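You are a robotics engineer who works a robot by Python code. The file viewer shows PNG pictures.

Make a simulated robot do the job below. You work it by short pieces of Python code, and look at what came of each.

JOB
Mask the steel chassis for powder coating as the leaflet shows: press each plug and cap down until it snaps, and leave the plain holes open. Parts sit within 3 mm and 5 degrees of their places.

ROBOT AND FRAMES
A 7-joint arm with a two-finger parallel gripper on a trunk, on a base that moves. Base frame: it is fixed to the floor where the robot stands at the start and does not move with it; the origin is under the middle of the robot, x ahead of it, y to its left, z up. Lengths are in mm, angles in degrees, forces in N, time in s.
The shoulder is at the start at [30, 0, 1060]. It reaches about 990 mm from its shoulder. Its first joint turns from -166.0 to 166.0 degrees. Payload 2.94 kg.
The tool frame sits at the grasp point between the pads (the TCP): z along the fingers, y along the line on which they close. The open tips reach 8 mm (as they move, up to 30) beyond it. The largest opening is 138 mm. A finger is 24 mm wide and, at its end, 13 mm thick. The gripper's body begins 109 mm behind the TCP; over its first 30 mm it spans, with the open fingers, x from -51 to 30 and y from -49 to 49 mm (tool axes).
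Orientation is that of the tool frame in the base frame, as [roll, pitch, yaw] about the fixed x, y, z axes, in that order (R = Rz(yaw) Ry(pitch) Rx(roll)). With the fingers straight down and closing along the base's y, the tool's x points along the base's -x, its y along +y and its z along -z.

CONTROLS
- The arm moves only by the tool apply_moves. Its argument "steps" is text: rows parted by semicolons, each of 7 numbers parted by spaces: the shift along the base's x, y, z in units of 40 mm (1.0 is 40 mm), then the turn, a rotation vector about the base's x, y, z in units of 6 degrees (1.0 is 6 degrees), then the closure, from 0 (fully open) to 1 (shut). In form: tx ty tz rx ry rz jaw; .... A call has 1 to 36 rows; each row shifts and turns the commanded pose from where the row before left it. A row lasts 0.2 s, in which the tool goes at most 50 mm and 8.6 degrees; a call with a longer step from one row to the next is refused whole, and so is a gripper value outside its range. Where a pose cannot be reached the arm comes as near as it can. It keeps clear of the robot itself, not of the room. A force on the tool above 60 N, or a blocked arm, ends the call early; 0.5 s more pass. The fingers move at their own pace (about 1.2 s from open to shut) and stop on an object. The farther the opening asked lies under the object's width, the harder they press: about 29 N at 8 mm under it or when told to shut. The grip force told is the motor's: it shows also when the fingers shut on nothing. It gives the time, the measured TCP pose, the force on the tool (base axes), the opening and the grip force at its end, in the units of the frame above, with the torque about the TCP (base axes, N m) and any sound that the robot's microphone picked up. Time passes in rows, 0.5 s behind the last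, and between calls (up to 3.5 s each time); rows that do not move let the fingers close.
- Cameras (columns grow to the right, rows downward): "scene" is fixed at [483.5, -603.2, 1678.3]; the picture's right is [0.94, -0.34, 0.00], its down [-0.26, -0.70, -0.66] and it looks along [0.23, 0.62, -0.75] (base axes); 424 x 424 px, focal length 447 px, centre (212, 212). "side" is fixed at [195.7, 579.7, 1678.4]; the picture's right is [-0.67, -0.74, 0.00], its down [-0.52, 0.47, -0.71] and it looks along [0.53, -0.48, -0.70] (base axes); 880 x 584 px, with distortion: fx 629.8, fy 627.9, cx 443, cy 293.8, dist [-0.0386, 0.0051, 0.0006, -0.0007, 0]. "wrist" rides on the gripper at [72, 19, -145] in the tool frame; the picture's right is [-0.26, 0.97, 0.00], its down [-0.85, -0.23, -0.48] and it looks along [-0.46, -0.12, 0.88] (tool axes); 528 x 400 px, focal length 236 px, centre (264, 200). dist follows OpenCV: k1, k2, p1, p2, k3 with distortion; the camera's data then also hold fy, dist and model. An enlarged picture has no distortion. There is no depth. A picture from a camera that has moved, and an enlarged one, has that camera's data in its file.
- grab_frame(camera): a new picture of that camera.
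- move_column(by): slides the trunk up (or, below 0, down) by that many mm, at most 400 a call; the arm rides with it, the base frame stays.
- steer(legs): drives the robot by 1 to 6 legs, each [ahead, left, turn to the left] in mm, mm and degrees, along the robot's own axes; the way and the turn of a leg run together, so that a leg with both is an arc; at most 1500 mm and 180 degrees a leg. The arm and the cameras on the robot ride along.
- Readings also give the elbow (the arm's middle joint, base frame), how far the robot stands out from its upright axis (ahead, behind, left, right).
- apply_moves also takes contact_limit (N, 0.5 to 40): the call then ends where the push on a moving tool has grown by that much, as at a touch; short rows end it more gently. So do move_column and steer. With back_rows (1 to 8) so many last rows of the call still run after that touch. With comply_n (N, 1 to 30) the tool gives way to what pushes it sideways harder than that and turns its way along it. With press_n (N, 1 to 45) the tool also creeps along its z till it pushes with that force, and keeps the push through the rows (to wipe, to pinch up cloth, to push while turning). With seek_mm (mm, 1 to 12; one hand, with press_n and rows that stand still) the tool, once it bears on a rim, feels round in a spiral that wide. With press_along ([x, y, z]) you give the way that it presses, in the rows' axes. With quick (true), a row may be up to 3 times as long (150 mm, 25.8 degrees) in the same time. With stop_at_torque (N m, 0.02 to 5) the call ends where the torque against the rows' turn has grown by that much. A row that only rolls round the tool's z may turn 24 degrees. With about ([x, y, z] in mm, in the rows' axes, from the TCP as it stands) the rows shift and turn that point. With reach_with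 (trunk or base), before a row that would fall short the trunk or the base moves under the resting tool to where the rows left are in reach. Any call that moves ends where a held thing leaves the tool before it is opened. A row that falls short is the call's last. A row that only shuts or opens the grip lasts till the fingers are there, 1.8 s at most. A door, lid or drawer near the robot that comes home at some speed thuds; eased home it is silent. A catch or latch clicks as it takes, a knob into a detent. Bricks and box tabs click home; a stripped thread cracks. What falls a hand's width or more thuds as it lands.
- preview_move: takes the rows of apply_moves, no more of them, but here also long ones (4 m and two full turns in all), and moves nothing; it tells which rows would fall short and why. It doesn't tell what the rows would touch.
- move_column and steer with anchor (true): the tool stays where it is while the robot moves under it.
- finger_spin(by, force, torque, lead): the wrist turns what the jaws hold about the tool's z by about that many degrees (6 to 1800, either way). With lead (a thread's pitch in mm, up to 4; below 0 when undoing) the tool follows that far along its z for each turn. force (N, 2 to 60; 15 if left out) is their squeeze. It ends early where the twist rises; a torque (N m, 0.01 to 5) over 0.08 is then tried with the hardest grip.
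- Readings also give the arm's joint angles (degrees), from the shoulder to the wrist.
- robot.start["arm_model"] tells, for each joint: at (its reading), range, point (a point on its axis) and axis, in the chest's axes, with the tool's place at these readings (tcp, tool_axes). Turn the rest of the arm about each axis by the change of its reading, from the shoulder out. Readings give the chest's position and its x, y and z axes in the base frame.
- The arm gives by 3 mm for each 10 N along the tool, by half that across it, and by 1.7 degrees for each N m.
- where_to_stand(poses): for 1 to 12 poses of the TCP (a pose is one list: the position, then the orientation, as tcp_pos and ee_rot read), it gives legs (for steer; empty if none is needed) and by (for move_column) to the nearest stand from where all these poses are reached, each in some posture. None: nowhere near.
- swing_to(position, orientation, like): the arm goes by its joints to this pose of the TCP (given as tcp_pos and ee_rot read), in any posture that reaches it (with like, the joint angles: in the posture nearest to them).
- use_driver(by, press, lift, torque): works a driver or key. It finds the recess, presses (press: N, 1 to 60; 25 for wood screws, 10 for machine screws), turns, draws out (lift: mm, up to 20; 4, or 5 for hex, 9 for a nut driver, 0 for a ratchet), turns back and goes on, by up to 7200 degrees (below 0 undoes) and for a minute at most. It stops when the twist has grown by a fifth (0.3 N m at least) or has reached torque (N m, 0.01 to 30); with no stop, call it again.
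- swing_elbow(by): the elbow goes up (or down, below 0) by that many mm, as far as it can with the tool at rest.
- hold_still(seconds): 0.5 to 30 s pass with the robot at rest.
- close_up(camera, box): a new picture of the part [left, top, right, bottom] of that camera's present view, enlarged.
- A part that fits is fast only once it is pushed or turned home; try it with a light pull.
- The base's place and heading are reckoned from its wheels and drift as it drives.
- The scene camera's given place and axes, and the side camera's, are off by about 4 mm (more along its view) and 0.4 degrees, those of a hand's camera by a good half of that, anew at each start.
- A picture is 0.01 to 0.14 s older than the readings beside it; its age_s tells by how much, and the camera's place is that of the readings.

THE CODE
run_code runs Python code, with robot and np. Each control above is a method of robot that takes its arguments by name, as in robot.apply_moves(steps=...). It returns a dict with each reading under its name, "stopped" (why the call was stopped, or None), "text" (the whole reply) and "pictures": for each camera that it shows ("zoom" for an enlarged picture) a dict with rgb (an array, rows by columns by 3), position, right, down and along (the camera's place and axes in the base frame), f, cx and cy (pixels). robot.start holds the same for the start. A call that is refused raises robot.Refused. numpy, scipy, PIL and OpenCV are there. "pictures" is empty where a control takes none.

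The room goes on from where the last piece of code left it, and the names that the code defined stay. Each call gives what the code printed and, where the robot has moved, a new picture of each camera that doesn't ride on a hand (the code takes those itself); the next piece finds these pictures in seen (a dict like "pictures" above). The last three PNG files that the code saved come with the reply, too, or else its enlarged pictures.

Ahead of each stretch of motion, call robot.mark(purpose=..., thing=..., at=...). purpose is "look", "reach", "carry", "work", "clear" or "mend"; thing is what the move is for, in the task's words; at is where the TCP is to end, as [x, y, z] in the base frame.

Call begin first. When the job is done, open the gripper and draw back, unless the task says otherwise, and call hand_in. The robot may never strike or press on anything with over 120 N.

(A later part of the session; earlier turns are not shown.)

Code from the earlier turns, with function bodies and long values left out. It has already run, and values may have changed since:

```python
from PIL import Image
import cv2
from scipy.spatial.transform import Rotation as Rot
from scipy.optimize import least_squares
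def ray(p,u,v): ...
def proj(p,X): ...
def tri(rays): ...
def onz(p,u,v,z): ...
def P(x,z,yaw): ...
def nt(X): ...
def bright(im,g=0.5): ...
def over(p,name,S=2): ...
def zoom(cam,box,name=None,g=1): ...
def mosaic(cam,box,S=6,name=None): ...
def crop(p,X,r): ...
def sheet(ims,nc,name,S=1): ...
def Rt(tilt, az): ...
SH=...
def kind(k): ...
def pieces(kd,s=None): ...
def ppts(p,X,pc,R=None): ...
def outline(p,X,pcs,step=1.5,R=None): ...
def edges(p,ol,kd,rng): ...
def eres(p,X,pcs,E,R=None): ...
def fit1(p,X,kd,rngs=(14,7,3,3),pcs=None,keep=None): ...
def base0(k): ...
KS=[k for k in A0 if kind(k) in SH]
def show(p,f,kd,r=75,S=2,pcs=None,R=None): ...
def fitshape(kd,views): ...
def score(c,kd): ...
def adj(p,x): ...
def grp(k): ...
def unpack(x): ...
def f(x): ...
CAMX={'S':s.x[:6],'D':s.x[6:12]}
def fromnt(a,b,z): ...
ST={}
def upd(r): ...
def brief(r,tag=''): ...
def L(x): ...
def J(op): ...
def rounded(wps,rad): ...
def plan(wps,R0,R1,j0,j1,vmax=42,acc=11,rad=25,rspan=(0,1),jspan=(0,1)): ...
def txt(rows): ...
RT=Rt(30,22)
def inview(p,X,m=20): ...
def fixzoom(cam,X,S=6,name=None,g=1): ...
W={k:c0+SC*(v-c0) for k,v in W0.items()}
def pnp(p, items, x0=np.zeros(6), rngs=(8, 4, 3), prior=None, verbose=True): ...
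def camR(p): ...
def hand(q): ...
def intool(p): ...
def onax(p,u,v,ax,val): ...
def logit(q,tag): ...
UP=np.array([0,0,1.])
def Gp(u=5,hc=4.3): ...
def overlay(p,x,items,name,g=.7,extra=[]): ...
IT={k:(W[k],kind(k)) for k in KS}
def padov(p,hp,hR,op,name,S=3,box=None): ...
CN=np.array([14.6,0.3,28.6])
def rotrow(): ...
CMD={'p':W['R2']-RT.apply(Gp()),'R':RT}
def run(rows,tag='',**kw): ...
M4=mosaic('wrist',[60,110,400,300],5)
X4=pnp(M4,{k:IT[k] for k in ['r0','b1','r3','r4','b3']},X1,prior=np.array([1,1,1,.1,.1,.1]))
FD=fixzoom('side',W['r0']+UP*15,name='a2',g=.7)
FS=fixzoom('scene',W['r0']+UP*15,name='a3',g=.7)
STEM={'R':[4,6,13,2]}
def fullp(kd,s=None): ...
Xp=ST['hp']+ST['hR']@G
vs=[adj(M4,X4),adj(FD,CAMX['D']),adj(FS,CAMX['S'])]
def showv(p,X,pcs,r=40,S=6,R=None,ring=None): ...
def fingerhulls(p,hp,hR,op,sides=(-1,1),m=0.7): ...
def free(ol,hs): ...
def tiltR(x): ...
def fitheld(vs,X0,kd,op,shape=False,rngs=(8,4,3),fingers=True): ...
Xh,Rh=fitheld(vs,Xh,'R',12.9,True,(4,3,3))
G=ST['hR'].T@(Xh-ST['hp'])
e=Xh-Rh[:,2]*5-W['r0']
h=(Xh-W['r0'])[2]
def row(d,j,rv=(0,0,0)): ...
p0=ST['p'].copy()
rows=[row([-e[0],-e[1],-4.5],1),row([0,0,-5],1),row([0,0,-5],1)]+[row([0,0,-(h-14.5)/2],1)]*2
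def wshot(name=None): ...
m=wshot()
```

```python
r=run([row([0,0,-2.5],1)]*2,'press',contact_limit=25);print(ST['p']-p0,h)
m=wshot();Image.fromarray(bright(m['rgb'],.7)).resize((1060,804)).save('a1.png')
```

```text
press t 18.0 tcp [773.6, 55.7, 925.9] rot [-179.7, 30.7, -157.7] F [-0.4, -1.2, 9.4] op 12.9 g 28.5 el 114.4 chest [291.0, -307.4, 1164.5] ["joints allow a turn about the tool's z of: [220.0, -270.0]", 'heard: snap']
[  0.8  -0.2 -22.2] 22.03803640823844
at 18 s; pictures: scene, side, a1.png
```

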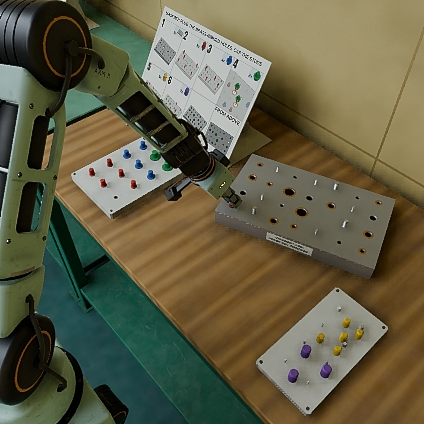

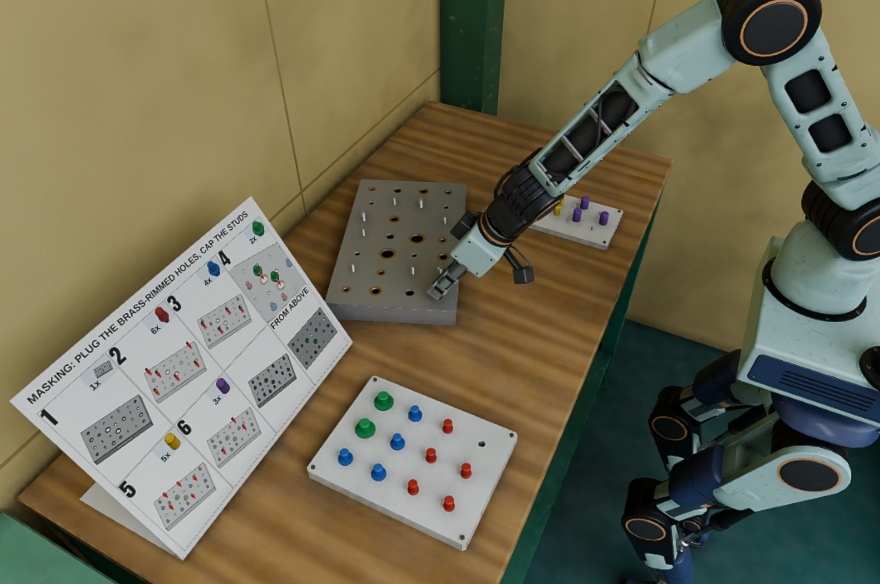

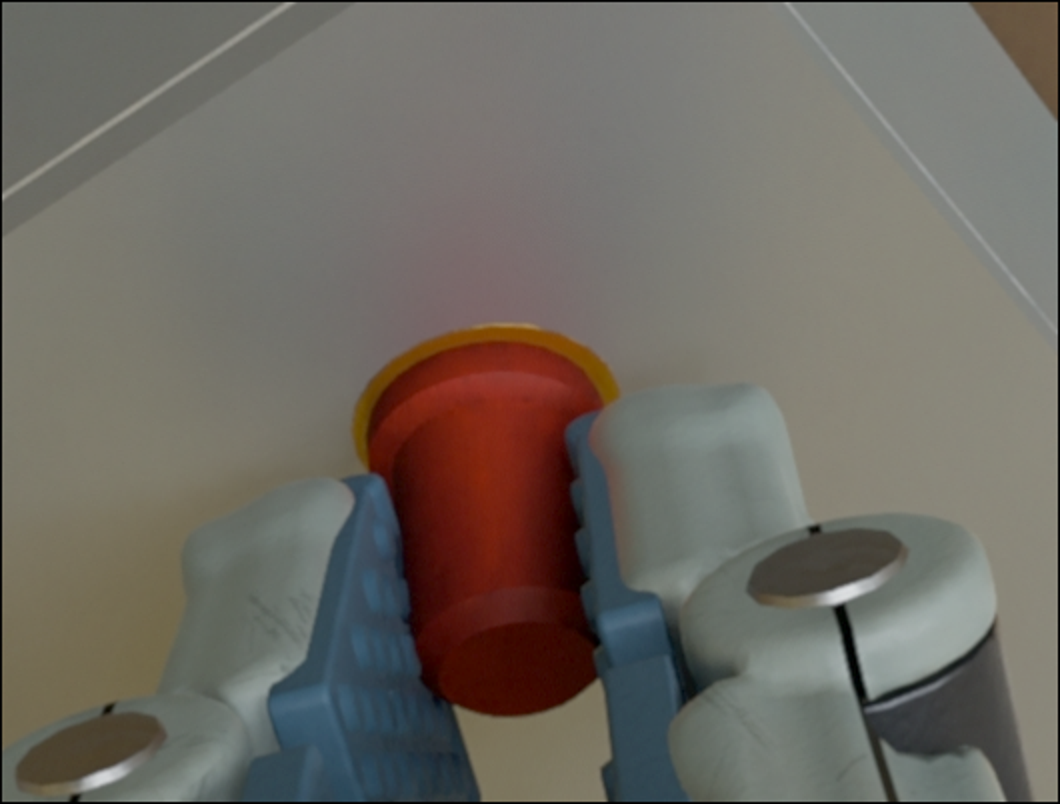

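```python
r=run([row([0,0,4],1),row([0,0,2.5],1)],'pull');print(ST['p']-p0,h)
m=wshot();Image.fromarray(bright(m['rgb'],.7)).resize((1060,804)).save('a1.png')
```

```text
pull t 18.6 tcp [773.7, 55.9, 925.9] rot [-179.6, 30.4, -157.5] F [1.1, -0.2, -0.9] op 12.9 g 29.0 el 114.3 chest [292.1, -306.6, 1164.0] ["joints allow a turn about the tool's z of: [220.0, -270.0]"]
[  0.9   0.  -22.2] 22.03803640823844
at 19 s; pictures: scene, side, a1.png
```

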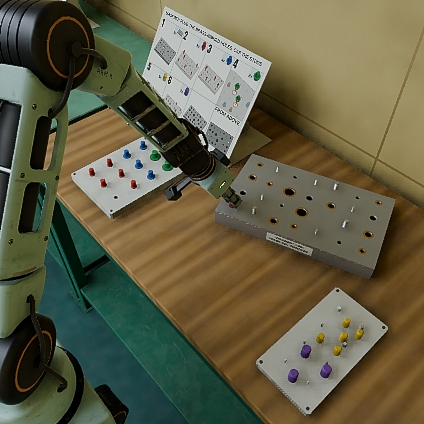

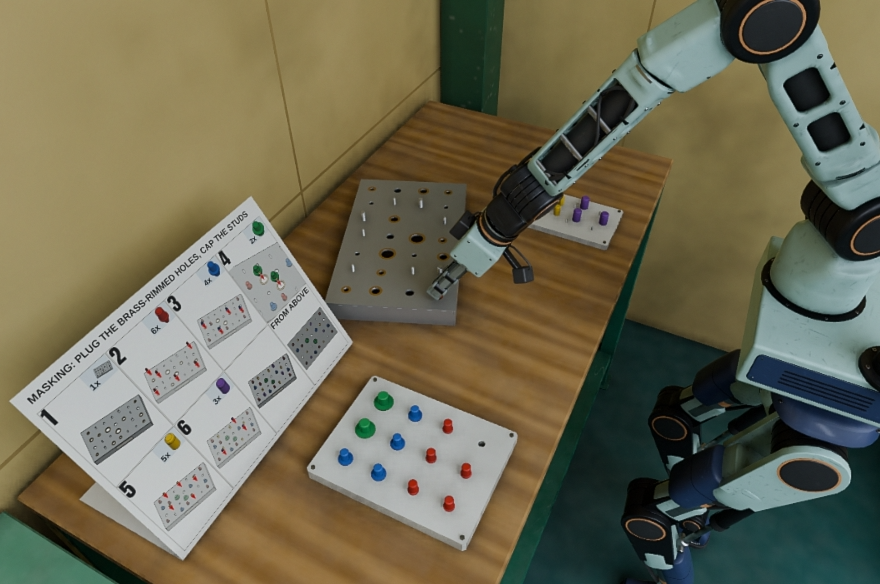

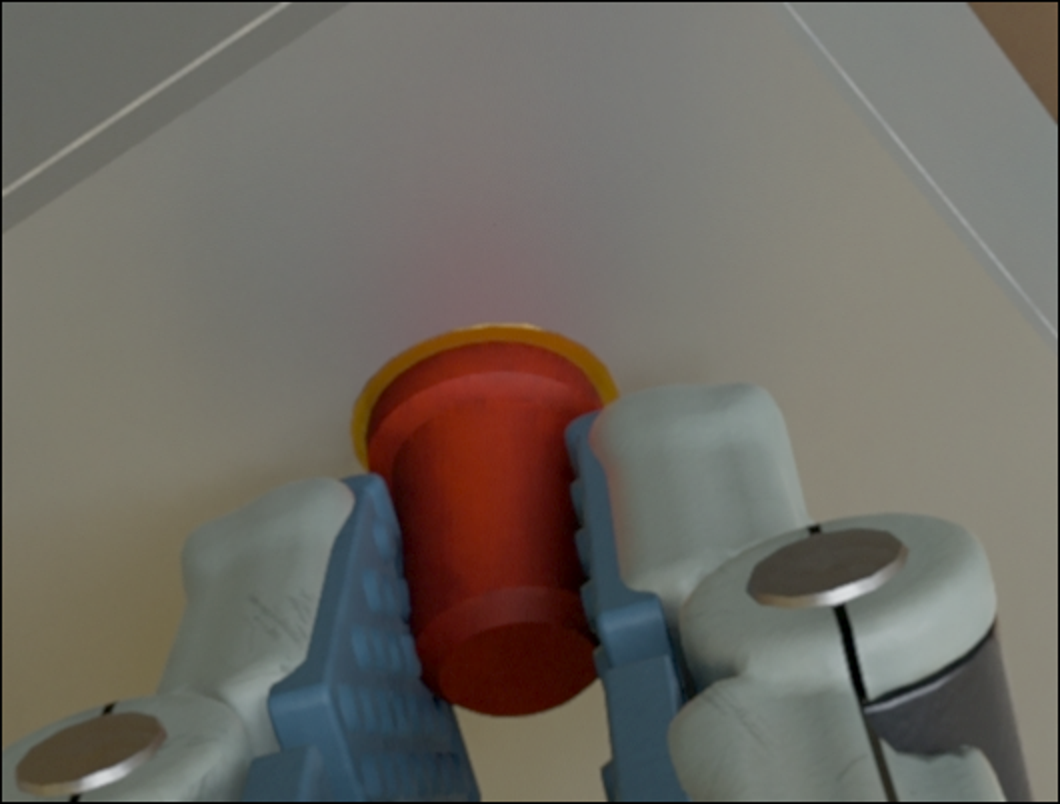

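```python
r=run([row([0,0,1.3],1)],'pull');print(ST['p']-p0,h)
assert r['ft_force'][2]<-1.5 and (ST['p']-p0)[2]<-21.4
GONE={'R2'};DONE={'r0':'R'}
OFF=np.array([3.6,3.2,3.8])
def items():
    it={k:IT[k] for k in KS if k not in GONE and k not in DONE and kind(k) not in 'YP'}
    return it
def allobj():
    it={k:IT[k] for k in KS if k not in GONE and kind(k) not in 'rbg'}
    it.update({k:(W[k],kd) for k,kd in DONE.items()});return it
XW={'x':X4.copy()}
def locate(tag,box=(60,100,480,300),S=4,excl=(),held=None,name=None):
    M=mosaic('wrist',list(box),S);x0=np.array([3.9,3.7,2.95,-0.05,0.12,-0.23]);x=x0.copy();op=ST['r']['opening']
    for rng in (8,4,3):
        q=adj(M,x);hp,hR=hand(q);hs=fingerhulls(q,hp,hR,op);Es={}
        if held is not None: hs+=[cv2.convexHull(ppts(q,hp+hR@held[0],[(r_+1,z_) for r_,z_ in pc]).astype(np.float32)) for pc in fullp(held[1])]
        occ={k:(np.linalg.norm(X-q['position']),[cv2.convexHull(ppts(q,X,pc).astype(np.float32)) for pc in pieces(kd)]) for k,(X,kd) in allobj().items() if inview(q,X,-60)}
        for k,(X,kd) in items().items():
            if k in excl or not inview(q,X,-20): continue
            ol=outline(q,X,pieces(kd),3);n0=len(ol);dk=np.linalg.norm(X-q['position'])
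            ol=ol[free(ol,hs+[h_ for kk,(dd,hh) in occ.items() if kk!=k and dd<dk for h_ in hh])]
            if len(ol)<0.3*n0: continue
            E=edges(q,ol,kd,rng)
            if len(E)>0.3*n0: Es[k]=(X,pieces(kd),E)
        def f(x):
            q=adj(M,x);return np.concatenate([eres(q,*v) for v in Es.values()]+[(x-x0)/[.5,.5,.5,.05,.05,.05]])
        x=least_squares(f,x,loss='soft_l1',f_scale=max(rng/4,.7)).x
    q=adj(M,x);print('  pnp',x,{k:(len(v[2]),round(float(np.median(np.abs(eres(q,*v)))),2)) for k,v in Es.items()})
    logit(q,tag);print('  hand-cmd',ST['hp']-CMD['p'])
    if name: overlay(M,x,{**items(),**allobj()},name)
    return q
OPEN={'R':26,'B':26,'G':30}
GRIP={'R':(5,4.3),'B':(5,4.5),'G':(5,4.5)}
ZC=W['r0'][2]
def toPick(k,thing,prev):
    kd=kind(k);j=J(OPEN[kd])
    tgt=W[k]-RT.apply(Gp(*GRIP[kd]));p0=CMD['p'].copy();zc=ZC+38-RT.apply(Gp())[2]
    robot.mark(purpose='clear',thing=prev,at=L(np.r_[p0[:2],zc]-OFF))
    run([row([0,0,0],j)],'open')
    robot.mark(purpose='reach',thing=thing,at=L(tgt-OFF))
    rows=plan([p0,[*p0[:2],zc],[*tgt[:2],zc-8],tgt],RT,RT,j,j,rad=[(20,50),(50,26)],acc=10)
    run(rows,'reach')
    q=locate(k+'at',(120,100,500,290),name='a1');print('  err',tgt-ST['hp']);return q
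q=toPick('R1','red plug','red plug')
def check(ks,name='a2'):
    ims=[]
    for k in ks:
        vs=[adj(fixzoom('side',W[k]+UP*8),CAMX['D']),adj(fixzoom('scene',W[k]+UP*8),CAMX['S'])]
        print(k,end='');X,R=fitheld(vs,W[k],DONE[k],0,fingers=False)
        ims+=[showv(v,W[k],pieces(DONE[k]),75,2) for v in vs]
    sheet(ims,min(len(ims),6),name)
check(['r0'])
```

```text
pull t 18.9 tcp [773.8, 55.9, 926.0] rot [-179.7, 30.3, -157.5] F [1.8, 2.0, -5.5] op 12.9 g 28.4 el 114.4 chest [292.3, -306.4, 1164.1] ["joints allow a turn about the tool's z of: [220.0, -270.0]"]
[  1.    0.  -22.1] 22.03803640823844
open t 19.9 tcp [773.9, 56.0, 926.2] rot [-179.7, 30.4, -157.5] F [0.0, 0.5, 0.6] op 25.8 g 0.1 el 114.2 chest [291.9, -306.7, 1164.3] ['mean force: [-0.19, -0.34, -0.35]', "joints allow a turn about the tool's z of: [220.0, -270.0]"]
reach t 23.1 tcp [495.2, 251.7, 906.7] rot [-179.7, 30.4, -157.5] F [-0.1, -0.2, -0.6] op 25.8 g 0.1 el 102.5 chest [291.9, -306.8, 1164.0] ["joints allow a turn about the tool's z of: [150.0, -290.0]"]
  pnp [ 2.88  3.33  4.05 -0.08  0.18 -0.27] {'R0': (109, 0.33), 'R1': (112, 0.31), 'R4': (91, 0.48), 'B1': (83, 0.58), 'G0': (61, 0.66), 'G1': (69, 0.55)}
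  hand [498.94 254.21 910.53] [-179.69   30.2  -157.74] off [3.74 2.51 3.83] dr [-0.09  0.18 -0.24]
  hand-cmd [-0.48  1.26  0.46]
  err [ 0.48 -1.26 -0.46]
r0  part fit [-0.36  0.1   0.16  1.49  2.2 ] [(139, 0.52), (97, 0.43)]
at 23 s; pictures: scene, side, a1.png, a2.png
```

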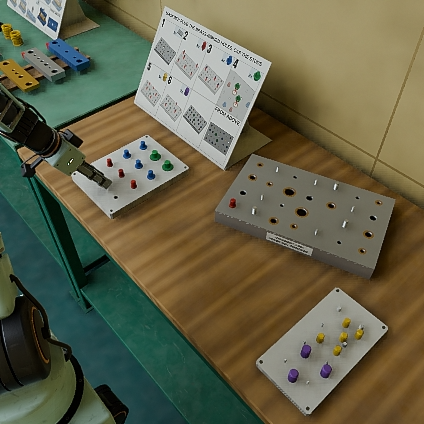

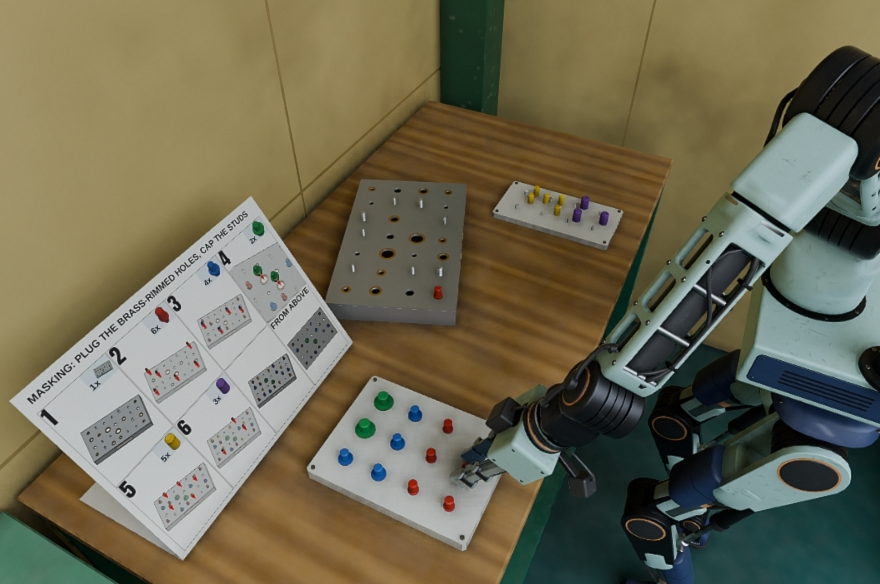

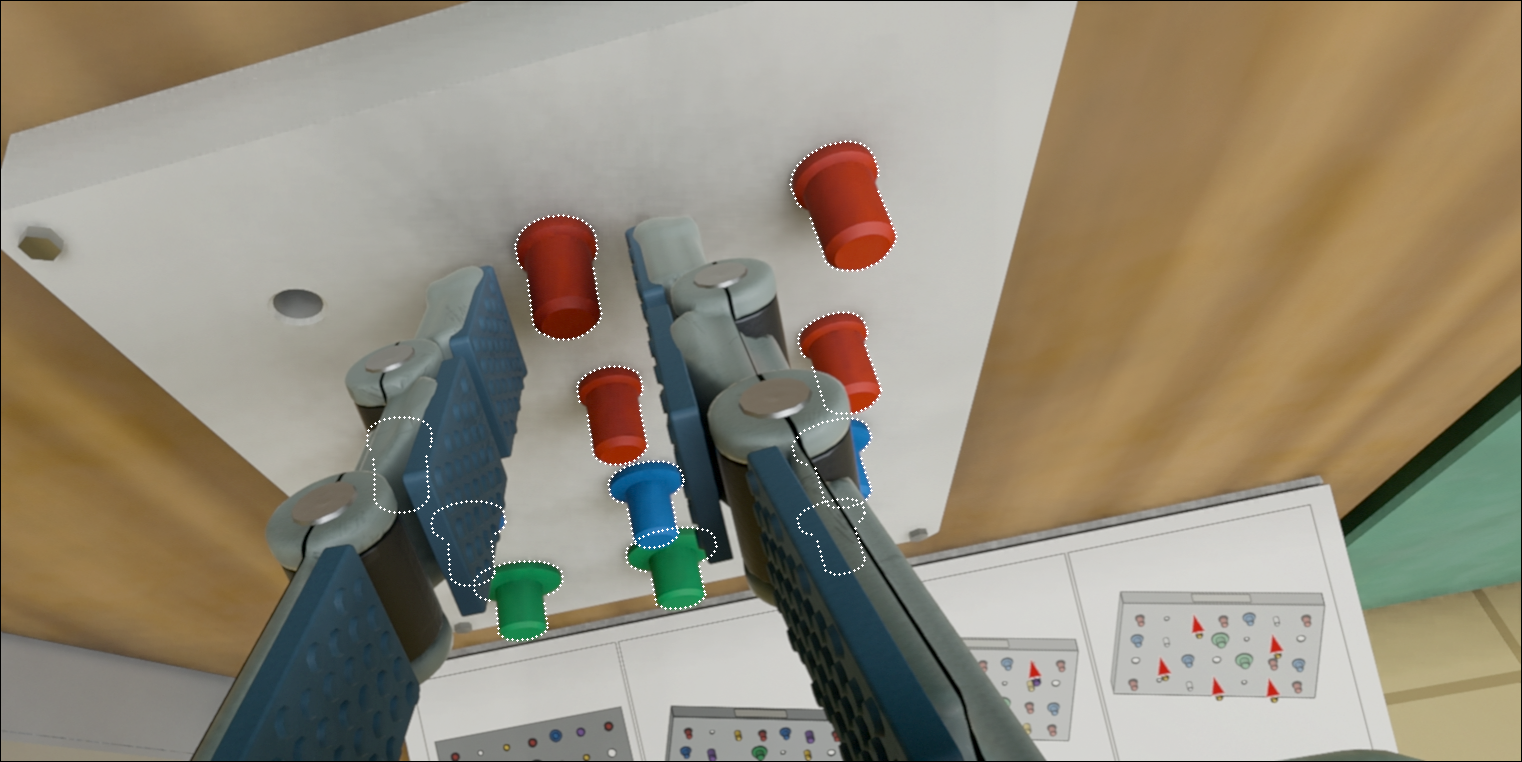

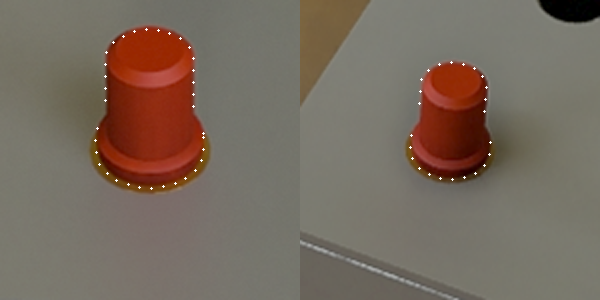

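```python
_sc2=score
def score(c,kd):
    if kd=='R':
        c=c.astype(float);return np.maximum(c[...,0]-1.55*c[...,1],0)/(c.sum(-1)+25)*1.8
    return _sc2(c,kd)
check(['r0'],'a3')
HELD={}
HOV={'R':19,'B':19,'G':19}
def gripcarry(k,hk,thing):
    kd=kind(k);tg=W[k]-ST['hR']@Gp(*GRIP[kd]);e=tg-ST['hp'];rows=[]
    if np.linalg.norm(e)>0.6: rows.append(row(e,ST['j']+0.03))
    else: e=e*0
    hp=ST['hp']+e;G=ST['hR'].T@(W[k]-hp);G[1]=0.45
    r=run(rows+[row([0,0,0],1)],'grip')
    assert abs(r['opening']-2*SH[kd][0])<2.5,'grip'
    GONE.add(k);HELD.update(G=G,kd=kd,hk=hk,thing=thing)
    tgt=W[hk]-ST['hR']@G+UP*HOV[kd];p0=CMD['p'].copy();zc=ZC+44-RT.apply(G)[2]
    robot.mark(purpose='carry',thing=thing,at=L(tgt-UP*HOV[kd]-OFF))
    rows=plan([p0,[*p0[:2],zc],[*tgt[:2],zc],tgt],RT,RT,1,1,rad=[(42,60),(40,24)],acc=10)
    pv=robot.preview_move(steps=txt(rows))['text'];print(pv);assert 'every row' in pv
    run(rows,'carry');return aim()
def aim(shape=False):
    G,kd,hk=HELD['G'],HELD['kd'],HELD['hk']
    q=locate(hk+'hover',(40,40,488,290),3,held=(G,kd),name='a1')
    m=mosaic('wrist',[205,115,293,196],6)
    for kk in ['position','right','down','along']: m[kk]=q[kk]
    vs=[m,adj(fixzoom('side',W[hk]+UP*15),CAMX['D']),adj(fixzoom('scene',W[hk]+UP*15),CAMX['S'])]
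    HELD['vs']=vs;return aim2(shape)
def aim2(shape=False):
    G,kd,hk,vs=HELD['G'],HELD['kd'],HELD['hk'],HELD['vs']
    Xh,Rh=fitheld(vs,ST['hp']+ST['hR']@G,kd,ST['r']['opening'],shape);HELD.update(X=Xh,R=Rh)
    print('  part-hole',Xh-W[hk])
    sheet([showv(vs[0],Xh,fullp(kd),150,2,Rh,ring=hk)]+[showv(v,Xh,fullp(kd),75,4,Rh,ring=hk) for v in vs[1:]],3,'a2')
gripcarry('R1','r5','red plug')
```

```text
r0  part fit [ 0.07 -0.15  0.23  0.36  0.41] [(138, 0.25), (98, 0.19)]
grip t 23.8 tcp [494.0, 249.0, 905.8] rot [-179.7, 30.4, -157.5] F [-0.2, -0.3, -0.2] op 13.2 g 28.9 el 102.8 chest [291.9, -306.7, 1164.0] ["joints allow a turn about the tool's z of: [150.0, -290.0]"]
every row is in reach
carry t 28.7 tcp [1108.3, -56.5, 943.1] rot [-179.6, 30.3, -157.5] F [0.8, 0.3, 0.2] op 13.2 g 28.7 el 41.5 chest [291.9, -306.7, 1163.5] ["joints allow a turn about the tool's z of: [190.0, -180.0]"]
  pnp [ 3.32  3.12  3.41 -0.05  0.12 -0.24] {'r5': (45, 0.35)}
  hand [1113.16  -54.14  947.72] [-179.79   30.27 -157.83] off [4.86 2.36 4.62] dr [ 0.13  0.09 -0.24]
  hand-cmd [-0.07 -0.88 -1.18]
  part fit [-0.49 -0.49  0.56  0.06 -1.27] [(174, 0.26), (46, 0.34), (51, 0.22)]
  part-hole [-0.53 -1.31 18.39]
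at 29 s; pictures: scene, side, a3.png, a1.png, a2.png
```

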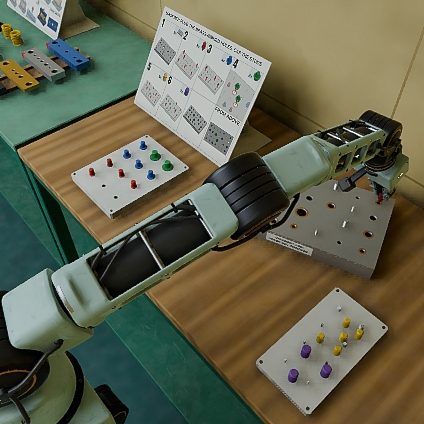

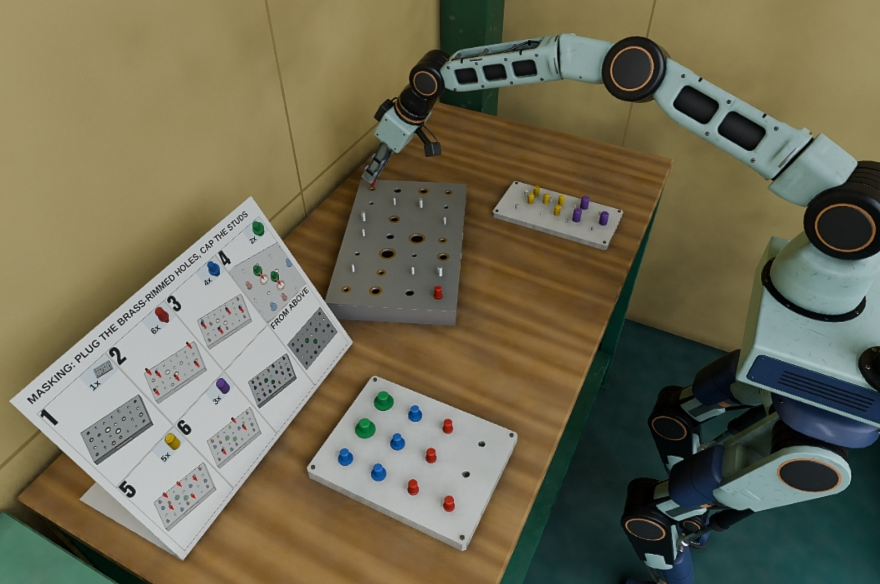

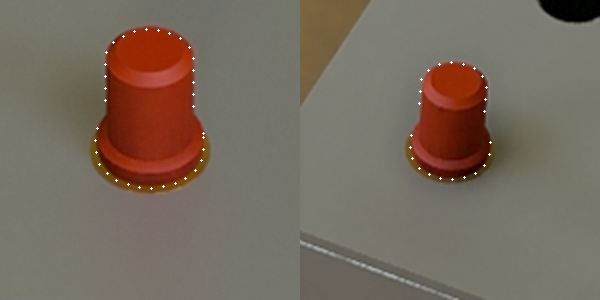

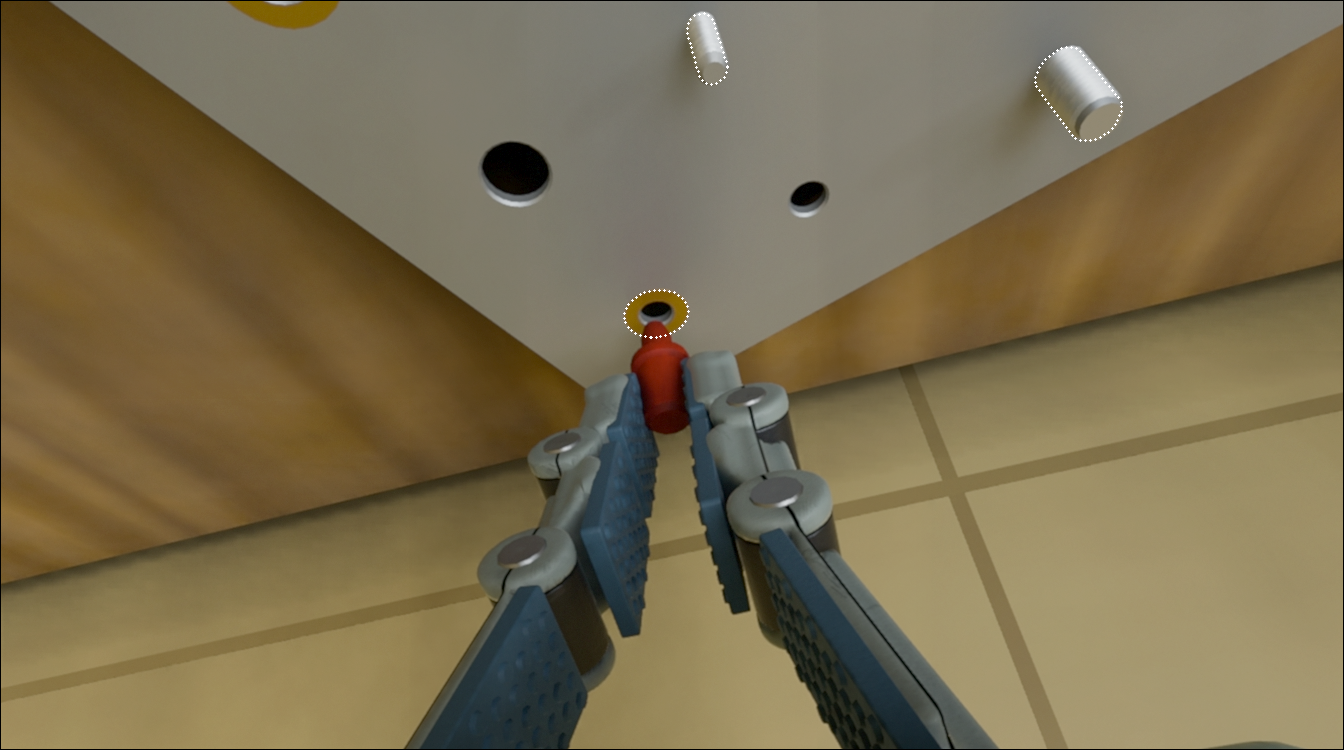

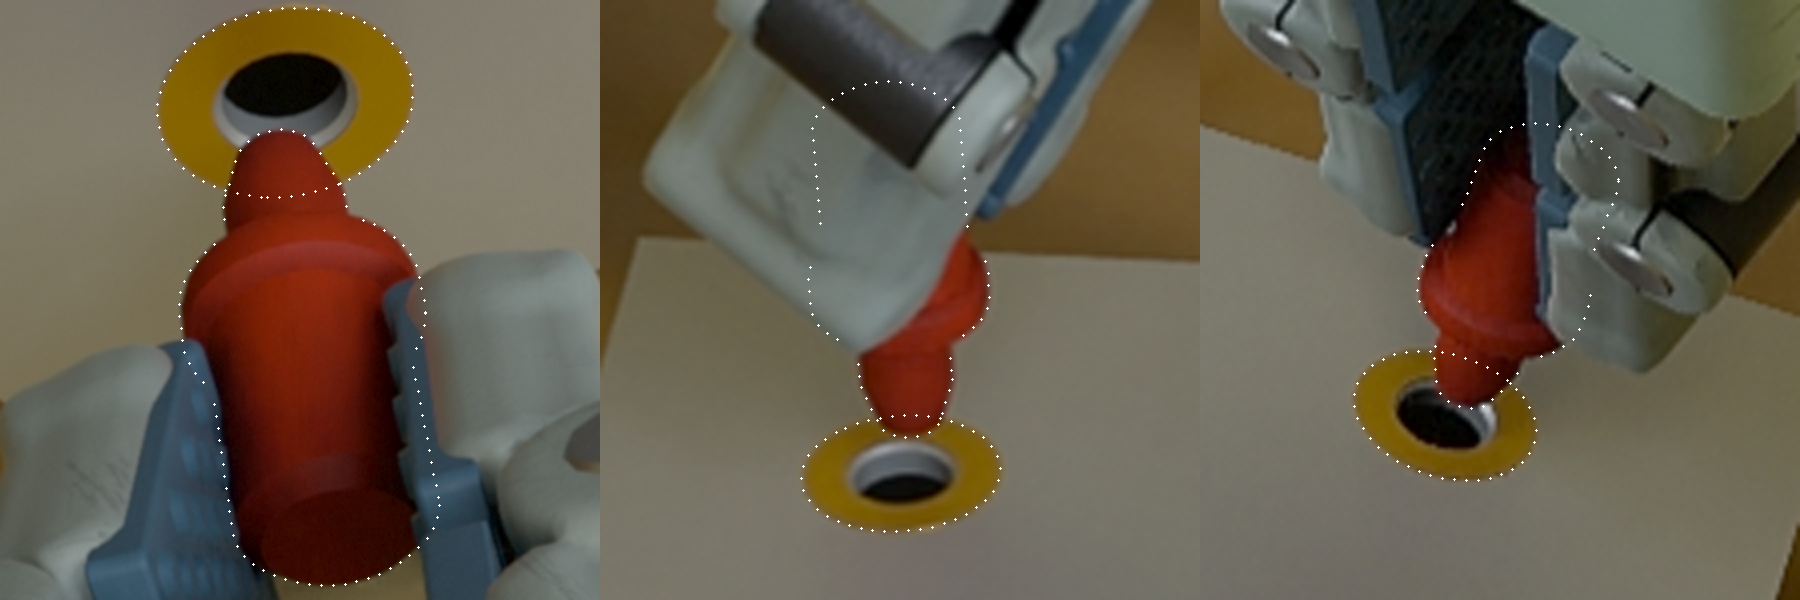

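```python
def press(over=5.5):
    Xh,Rh,hk,kd=HELD['X'],HELD['R'],HELD['hk'],HELD['kd']
    e=Xh-Rh[:,2]*(6 if kd in 'RBG' else 0)-W[hk];h=(Xh-W[hk])[2]
    assert np.linalg.norm(e[:2])<3 and Rh[2,2]>np.cos(np.radians(4))
    robot.mark(purpose='work',thing=HELD['thing'],at=L(ST['p']-[e[0],e[1],h]))
    HELD['z0']=ST['p'][2]-h;HELD['c0']=CMD['p'][2]-h
    rest=h+over-2.5-2.5;m=int(np.ceil(rest/4.9))
    r=run([row([-e[0],-e[1],-2.5],1)]+[row([0,0,-rest/m],1)]*m+[row([0,0,-2.5],1)],'press',contact_limit=32)
    for i in range(4):
        left=ST['p'][2]-HELD['z0'];print('  left',round(left,2))
        if 'snap' in r['text'] or r['stopped'] or left>7 or r['ft_force'][2]>26: break
        r=run([row([0,0,-3],1)],'more',contact_limit=20)
    assert 'snap' in r['text'] and not r['stopped'],'no snap'
def pull(up=2.5):
    z=ST['p'][2];d=HELD['c0']+up-CMD['p'][2]
    r=run([row([0,0,d*.6],1),row([0,0,d*.4],1)],'pull')
    if r['ft_force'][2]>-1.8 and ST['p'][2]-z<0.8: r=run([row([0,0,1.2],1)],'pull')
    print('  rose',round(ST['p'][2]-z,2))
    assert r['ft_force'][2]<-1.5 and ST['p'][2]-z<1.0,'pull'
    DONE[HELD['hk']]=HELD['kd']
press();pull()
q=toPick('R0','red plug','red plug');check(['r5'])
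```

```text
press t 30.2 tcp [1109.4, -55.4, 926.3] rot [-179.6, 30.8, -157.5] F [-1.0, -1.1, 6.2] op 13.2 g 28.9 el 41.4 chest [290.6, -307.3, 1165.4] ["joints allow a turn about the tool's z of: [190.0, -180.0]", 'heard: snap']
  left 1.59
pull t 30.7 tcp [1109.6, -55.4, 926.4] rot [-179.7, 30.3, -157.5] F [1.4, 0.2, -3.5] op 13.2 g 29.1 el 41.2 chest [291.6, -305.2, 1163.1] ["joints allow a turn about the tool's z of: [190.0, -180.0]"]
  rose 0.1
open t 31.3 tcp [1110.1, -53.8, 929.4] rot [-179.7, 30.2, -157.5] F [0.5, -0.4, -0.4] op 25.3 g 0.1 el 40.8 chest [291.1, -305.3, 1163.3] ['mean force: [0.44, -0.11, -1.59]', "joints allow a turn about the tool's z of: [190.0, -180.0]"]
reach t 36.4 tcp [474.3, 301.4, 905.3] rot [-179.7, 30.2, -157.5] F [-0.3, -0.4, -0.4] op 25.3 g 0.0 el 90.9 chest [290.5, -305.3, 1165.6] ["joints allow a turn about the tool's z of: [140.0, -280.0]"]
  pnp [ 4.37  3.65  3.77 -0.09  0.15 -0.27] {'R0': (113, 0.36), 'R3': (91, 0.48), 'R5': (41, 0.15), 'B0': (64, 0.55), 'B3': (54, 0.62), 'G0': (70, 0.64)}
  hand [478.73 304.93 909.42] [-179.77   30.02 -157.78] off [4.43 3.53 4.12] dr [-0.01  0.19 -0.24]
  hand-cmd [-0.24  0.93 -0.65]
  err [ 0.24 -0.93  0.65]
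r5  part fit [-0.13  0.12  0.37 -0.55  0.63] [(116, 0.2), (103, 0.26)]
at 36 s; pictures: scene, side, a1.png, a2.png
```

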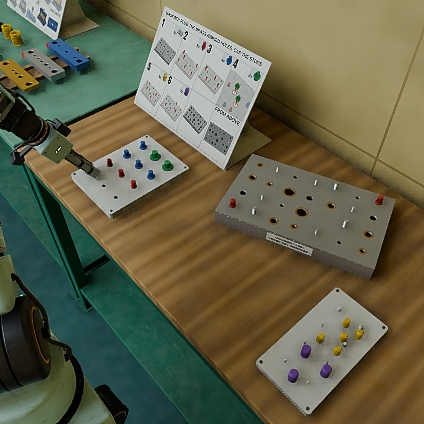

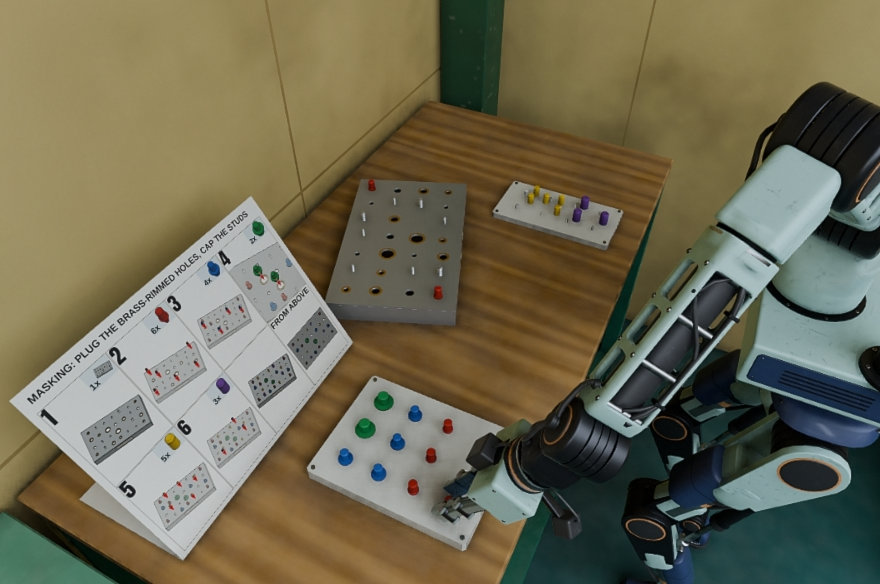

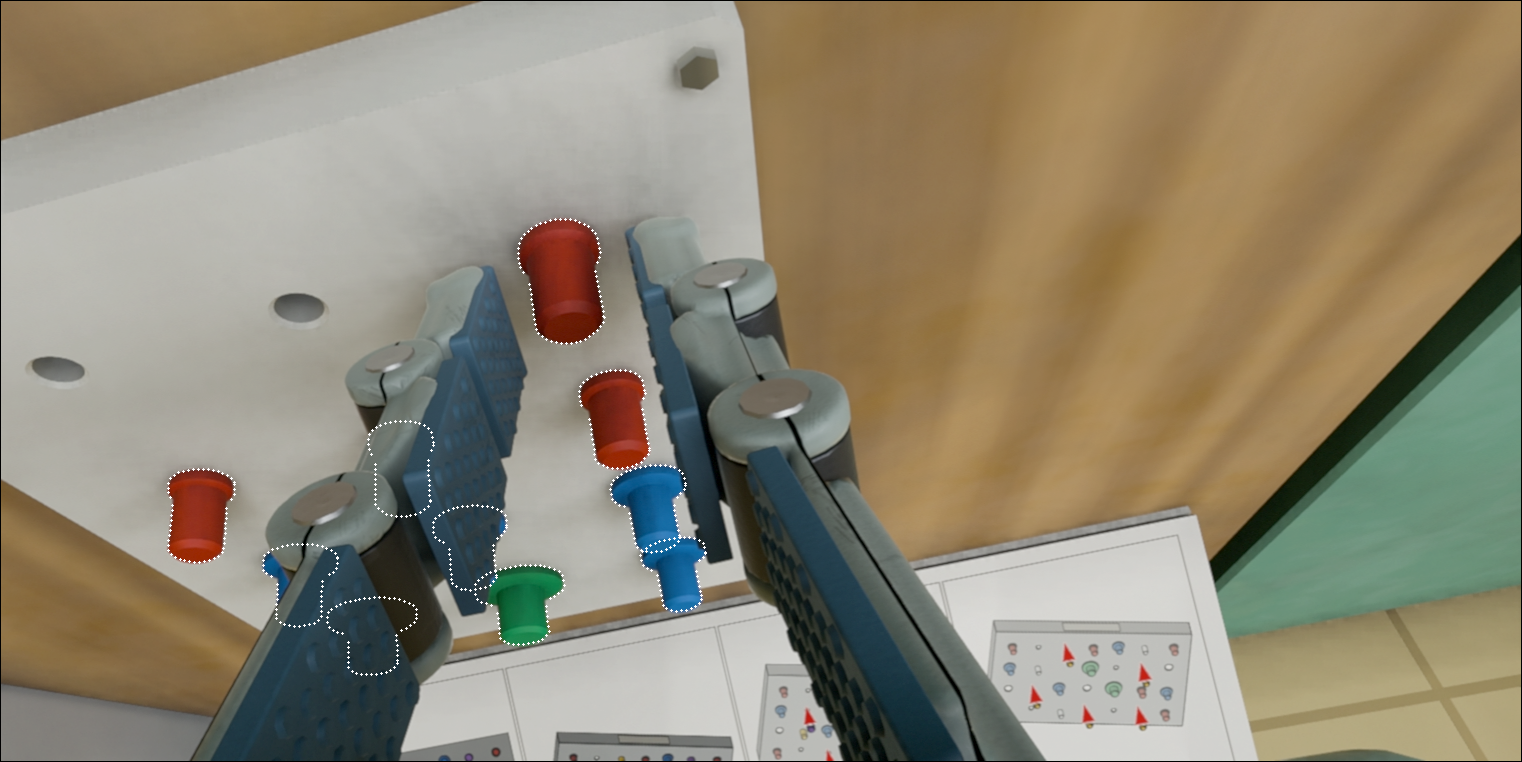

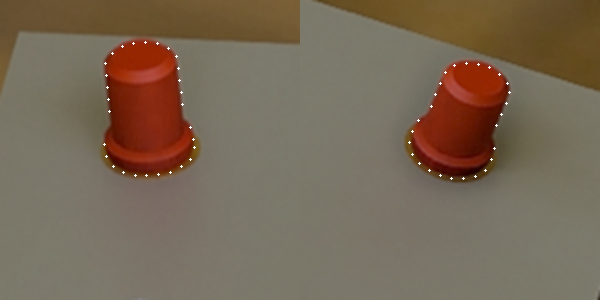

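```python
BIAS={1:np.array([-0.3,1.0,0]),2:np.zeros(3)}
def toPick(k,thing,prev):
    kd=kind(k);j=J(OPEN[kd])
    tgt0=W[k]-RT.apply(Gp(*GRIP[kd]));tgt=tgt0-BIAS[grp(k)];p0=CMD['p'].copy();zc=ZC+38-RT.apply(Gp())[2]
    robot.mark(purpose='clear',thing=prev,at=L(p0-OFF))
    run([row([0,0,0],j)],'open')
    robot.mark(purpose='reach',thing=thing,at=L(tgt-OFF))
    rows=plan([p0,[*p0[:2],zc],[*tgt[:2],zc-8],tgt],RT,RT,j,j,rad=[(20,50),(50,26)],acc=10)
    run(rows,'reach')
    q=locate(k+'at',(120,100,500,290),name='a1');print('  err',tgt0-ST['hp']);return q
gripcarry('R0','r1','red plug')
```

```text
grip t 37.0 tcp [473.6, 301.1, 906.3] rot [-179.8, 30.2, -157.5] F [0.0, 0.0, 0.2] op 13.0 g 28.7 el 91.2 chest [290.5, -305.2, 1165.6] ["joints allow a turn about the tool's z of: [140.0, -280.0]"]
every row is in reach
carry t 40.6 tcp [896.0, 167.0, 944.4] rot [-179.7, 30.3, -157.5] F [0.7, -0.2, -0.1] op 13.0 g 28.8 el 73.7 chest [290.4, -305.2, 1165.6] ["joints allow a turn about the tool's z of: [180.0, -230.0]"]
  pnp [ 4.8   1.91  3.46 -0.    0.11 -0.17] {'r1': (46, 0.46), 'r2': (71, 0.34), 'b0': (109, 0.39), 'b2': (69, 0.27), 'g0': (117, 0.43)}
  hand [899.82 170.32 948.72] [-179.83   30.16 -157.77] off [3.82 3.32 4.32] dr [ 0.05  0.17 -0.2 ]
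  hand-cmd [ 0.88  1.07 -0.2 ]
  part fit [ 0.02 -0.13  0.47  0.8  -0.4 ] [(170, 0.26), (46, 0.3), (37, 0.32)]
  part-hole [ 0.97  1.   19.28]
at 41 s; pictures: scene, side, a1.png, a2.png
```

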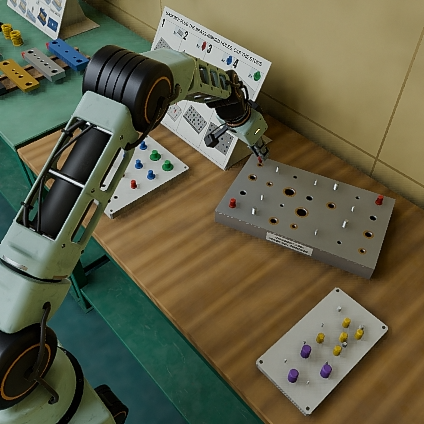

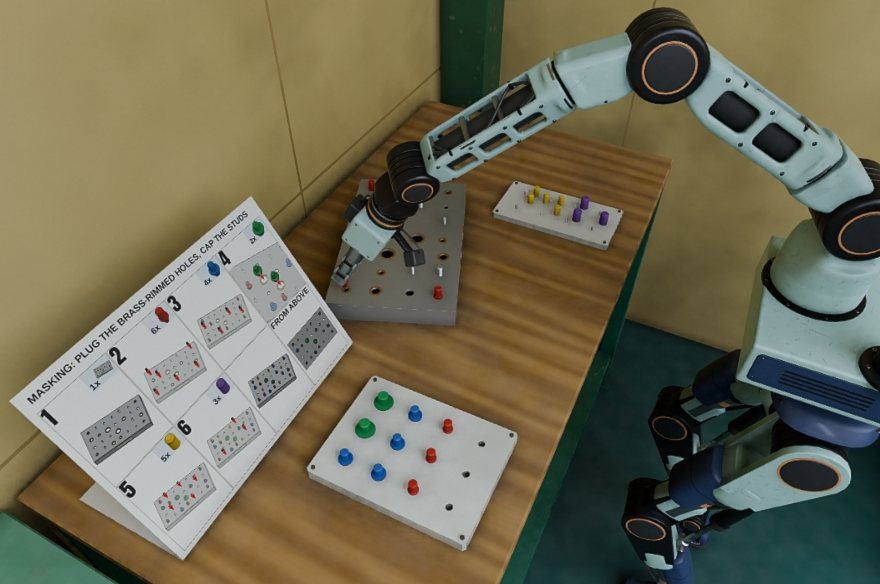

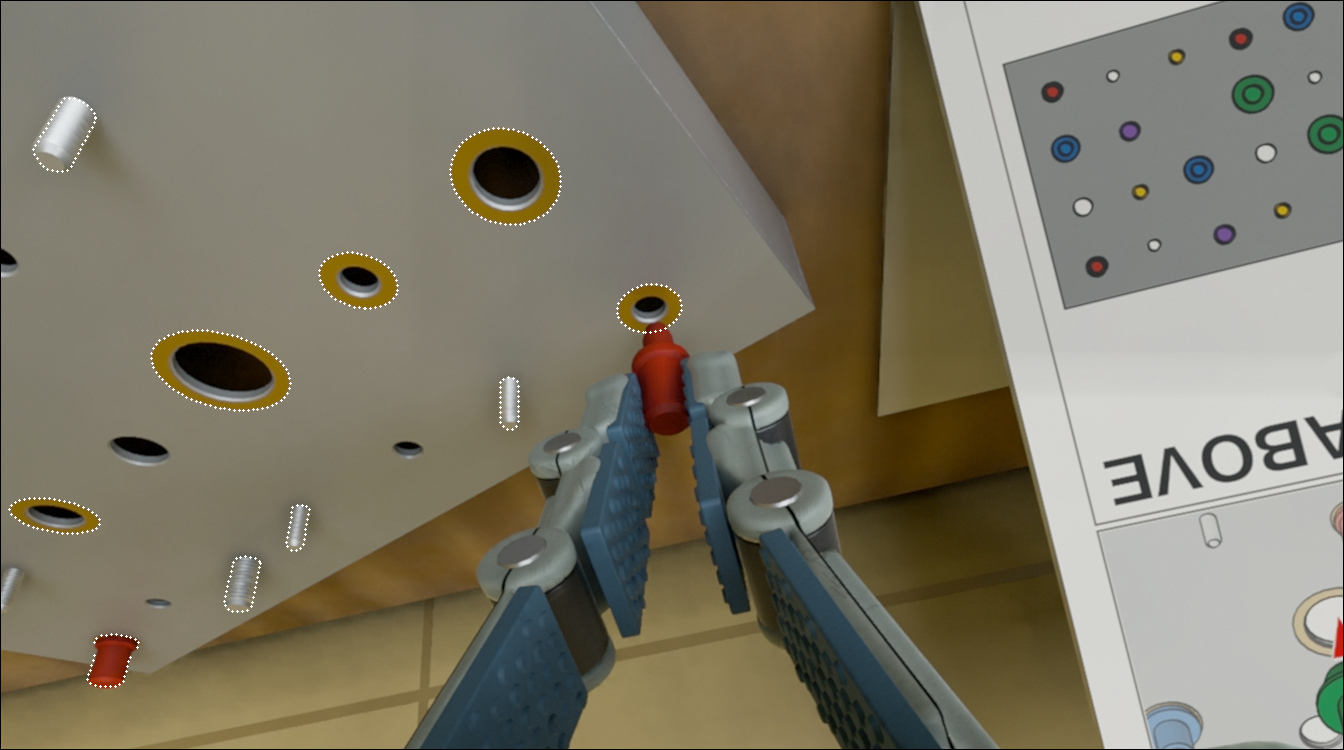

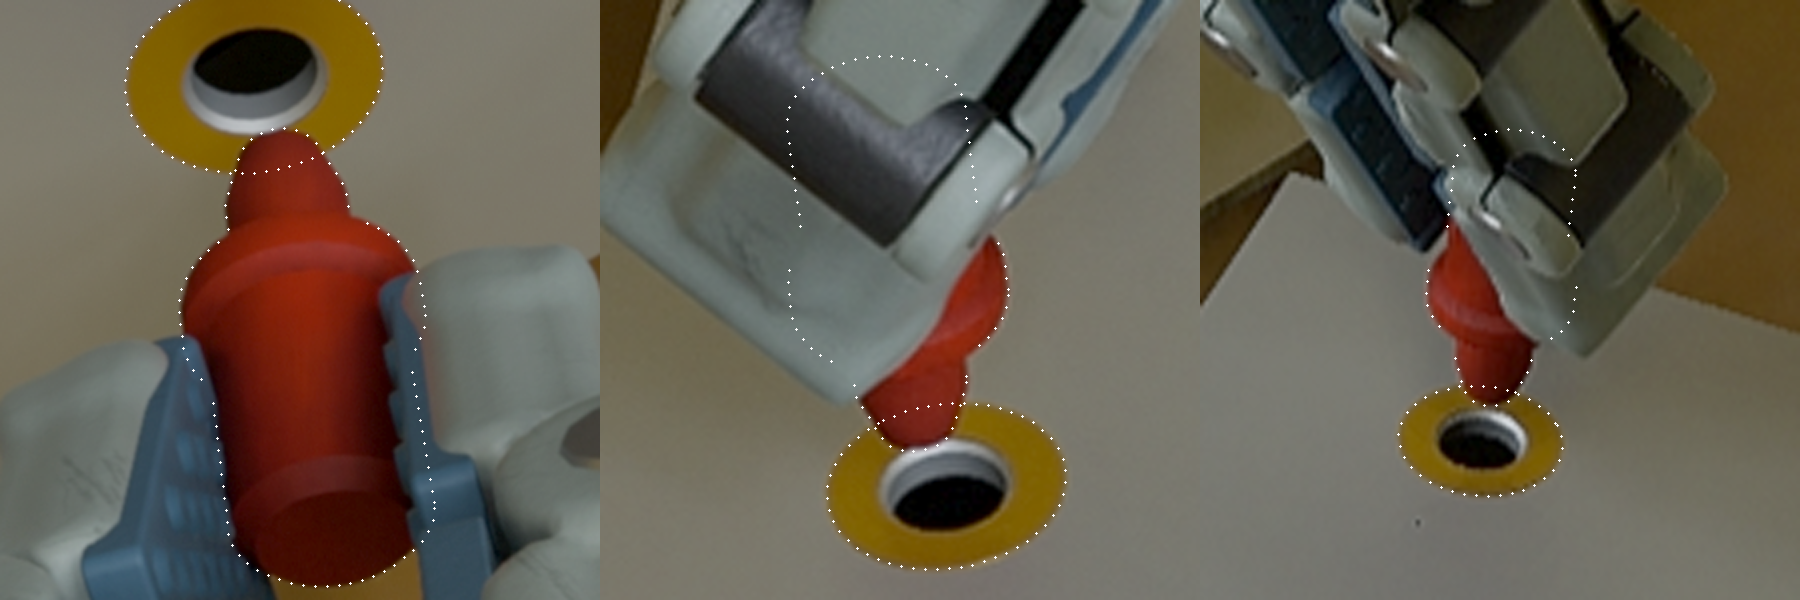

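```python
press();pull()
q=toPick('R3','red plug','red plug');check(['r1'],'a3')
assert np.linalg.norm(W['R3']-RT.apply(Gp())-ST['hp'])<2.5
gripcarry('R3','r2','red plug')
```

```text
press t 42.2 tcp [894.6, 167.4, 925.6] rot [-179.9, 30.8, -157.5] F [0.9, 0.6, 10.3] op 13.0 g 28.2 el 74.6 chest [291.5, -306.9, 1165.2] ["joints allow a turn about the tool's z of: [190.0, -240.0]", 'heard: snap']
  left 0.48
pull t 43.0 tcp [894.8, 167.6, 925.6] rot [-179.8, 30.5, -157.4] F [2.9, 2.3, -2.6] op 13.0 g 27.9 el 74.7 chest [292.8, -305.8, 1164.3] ["joints allow a turn about the tool's z of: [190.0, -230.0]"]
  rose 0.0
open t 44.2 tcp [894.8, 167.7, 925.7] rot [-179.6, 30.4, -157.5] F [0.0, -0.5, 0.2] op 25.6 g 0.1 el 74.4 chest [292.3, -306.1, 1164.5] ['mean force: [0.37, 0.05, -0.21]', "joints allow a turn about the tool's z of: [190.0, -230.0]"]
reach t 47.9 tcp [525.6, 322.3, 904.3] rot [-179.8, 30.1, -157.5] F [-0.4, -0.1, 1.3] op 25.6 g 0.1 el 84.5 chest [292.4, -306.1, 1164.3] ["joints allow a turn about the tool's z of: [150.0, -280.0]"]
  pnp [ 2.91  4.16  4.3   0.02  0.13 -0.14] {'R3': (113, 0.39), 'R4': (73, 0.33), 'R5': (110, 0.46), 'B0': (105, 0.54), 'B2': (46, 0.22), 'B3': (78, 0.54)}
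  hand [530.54 324.78 908.33] [-179.89   29.99 -157.78] off [4.94 2.48 4.03] dr [ 0.03  0.13 -0.24]
  hand-cmd [ 0.24  1.34 -1.74]
  err [-0.54 -0.34  1.74]
r1  part fit [-0.12 -0.13  0.3   0.19 -0.11] [(138, 0.17), (91, 0.19)]
grip t 48.5 tcp [524.4, 322.1, 906.4] rot [-179.8, 30.1, -157.5] F [-0.2, -0.5, 0.2] op 12.8 g 28.8 el 84.5 chest [292.3, -306.1, 1164.3] ["joints allow a turn about the tool's z of: [150.0, -280.0]"]
every row is in reach
carry t 52.2 tcp [888.3, 93.8, 944.6] rot [-179.8, 30.1, -157.6] F [0.6, 0.0, -0.9] op 12.8 g 28.9 el 88.6 chest [292.5, -306.2, 1164.3] ["joints allow a turn about the tool's z of: [200.0, -240.0]"]
  pnp [ 3.77  2.54  4.04 -0.01  0.08 -0.2 ] {'r2': (45, 0.45), 'r3': (59, 0.29), 'b0': (91, 0.45), 'b1': (140, 0.35), 'b2': (57, 0.26), 'b3': (35, 0.31), 'g0': (81, 0.45), 'g1': (113, 0.42)}
  hand [892.13  96.29 948.15] [-179.83   29.97 -157.8 ] off [3.83 2.49 3.55] dr [-0.02  0.13 -0.18]
  hand-cmd [-0.    1.16 -0.77]
  part fit [-0.3  -0.01  0.28  1.74 -0.49] [(171, 0.25), (39, 0.34), (35, 0.16)]
  part-hole [-0.3   1.11 18.51]
at 52 s; pictures: scene, side, a3.png, a1.png, a2.png
```

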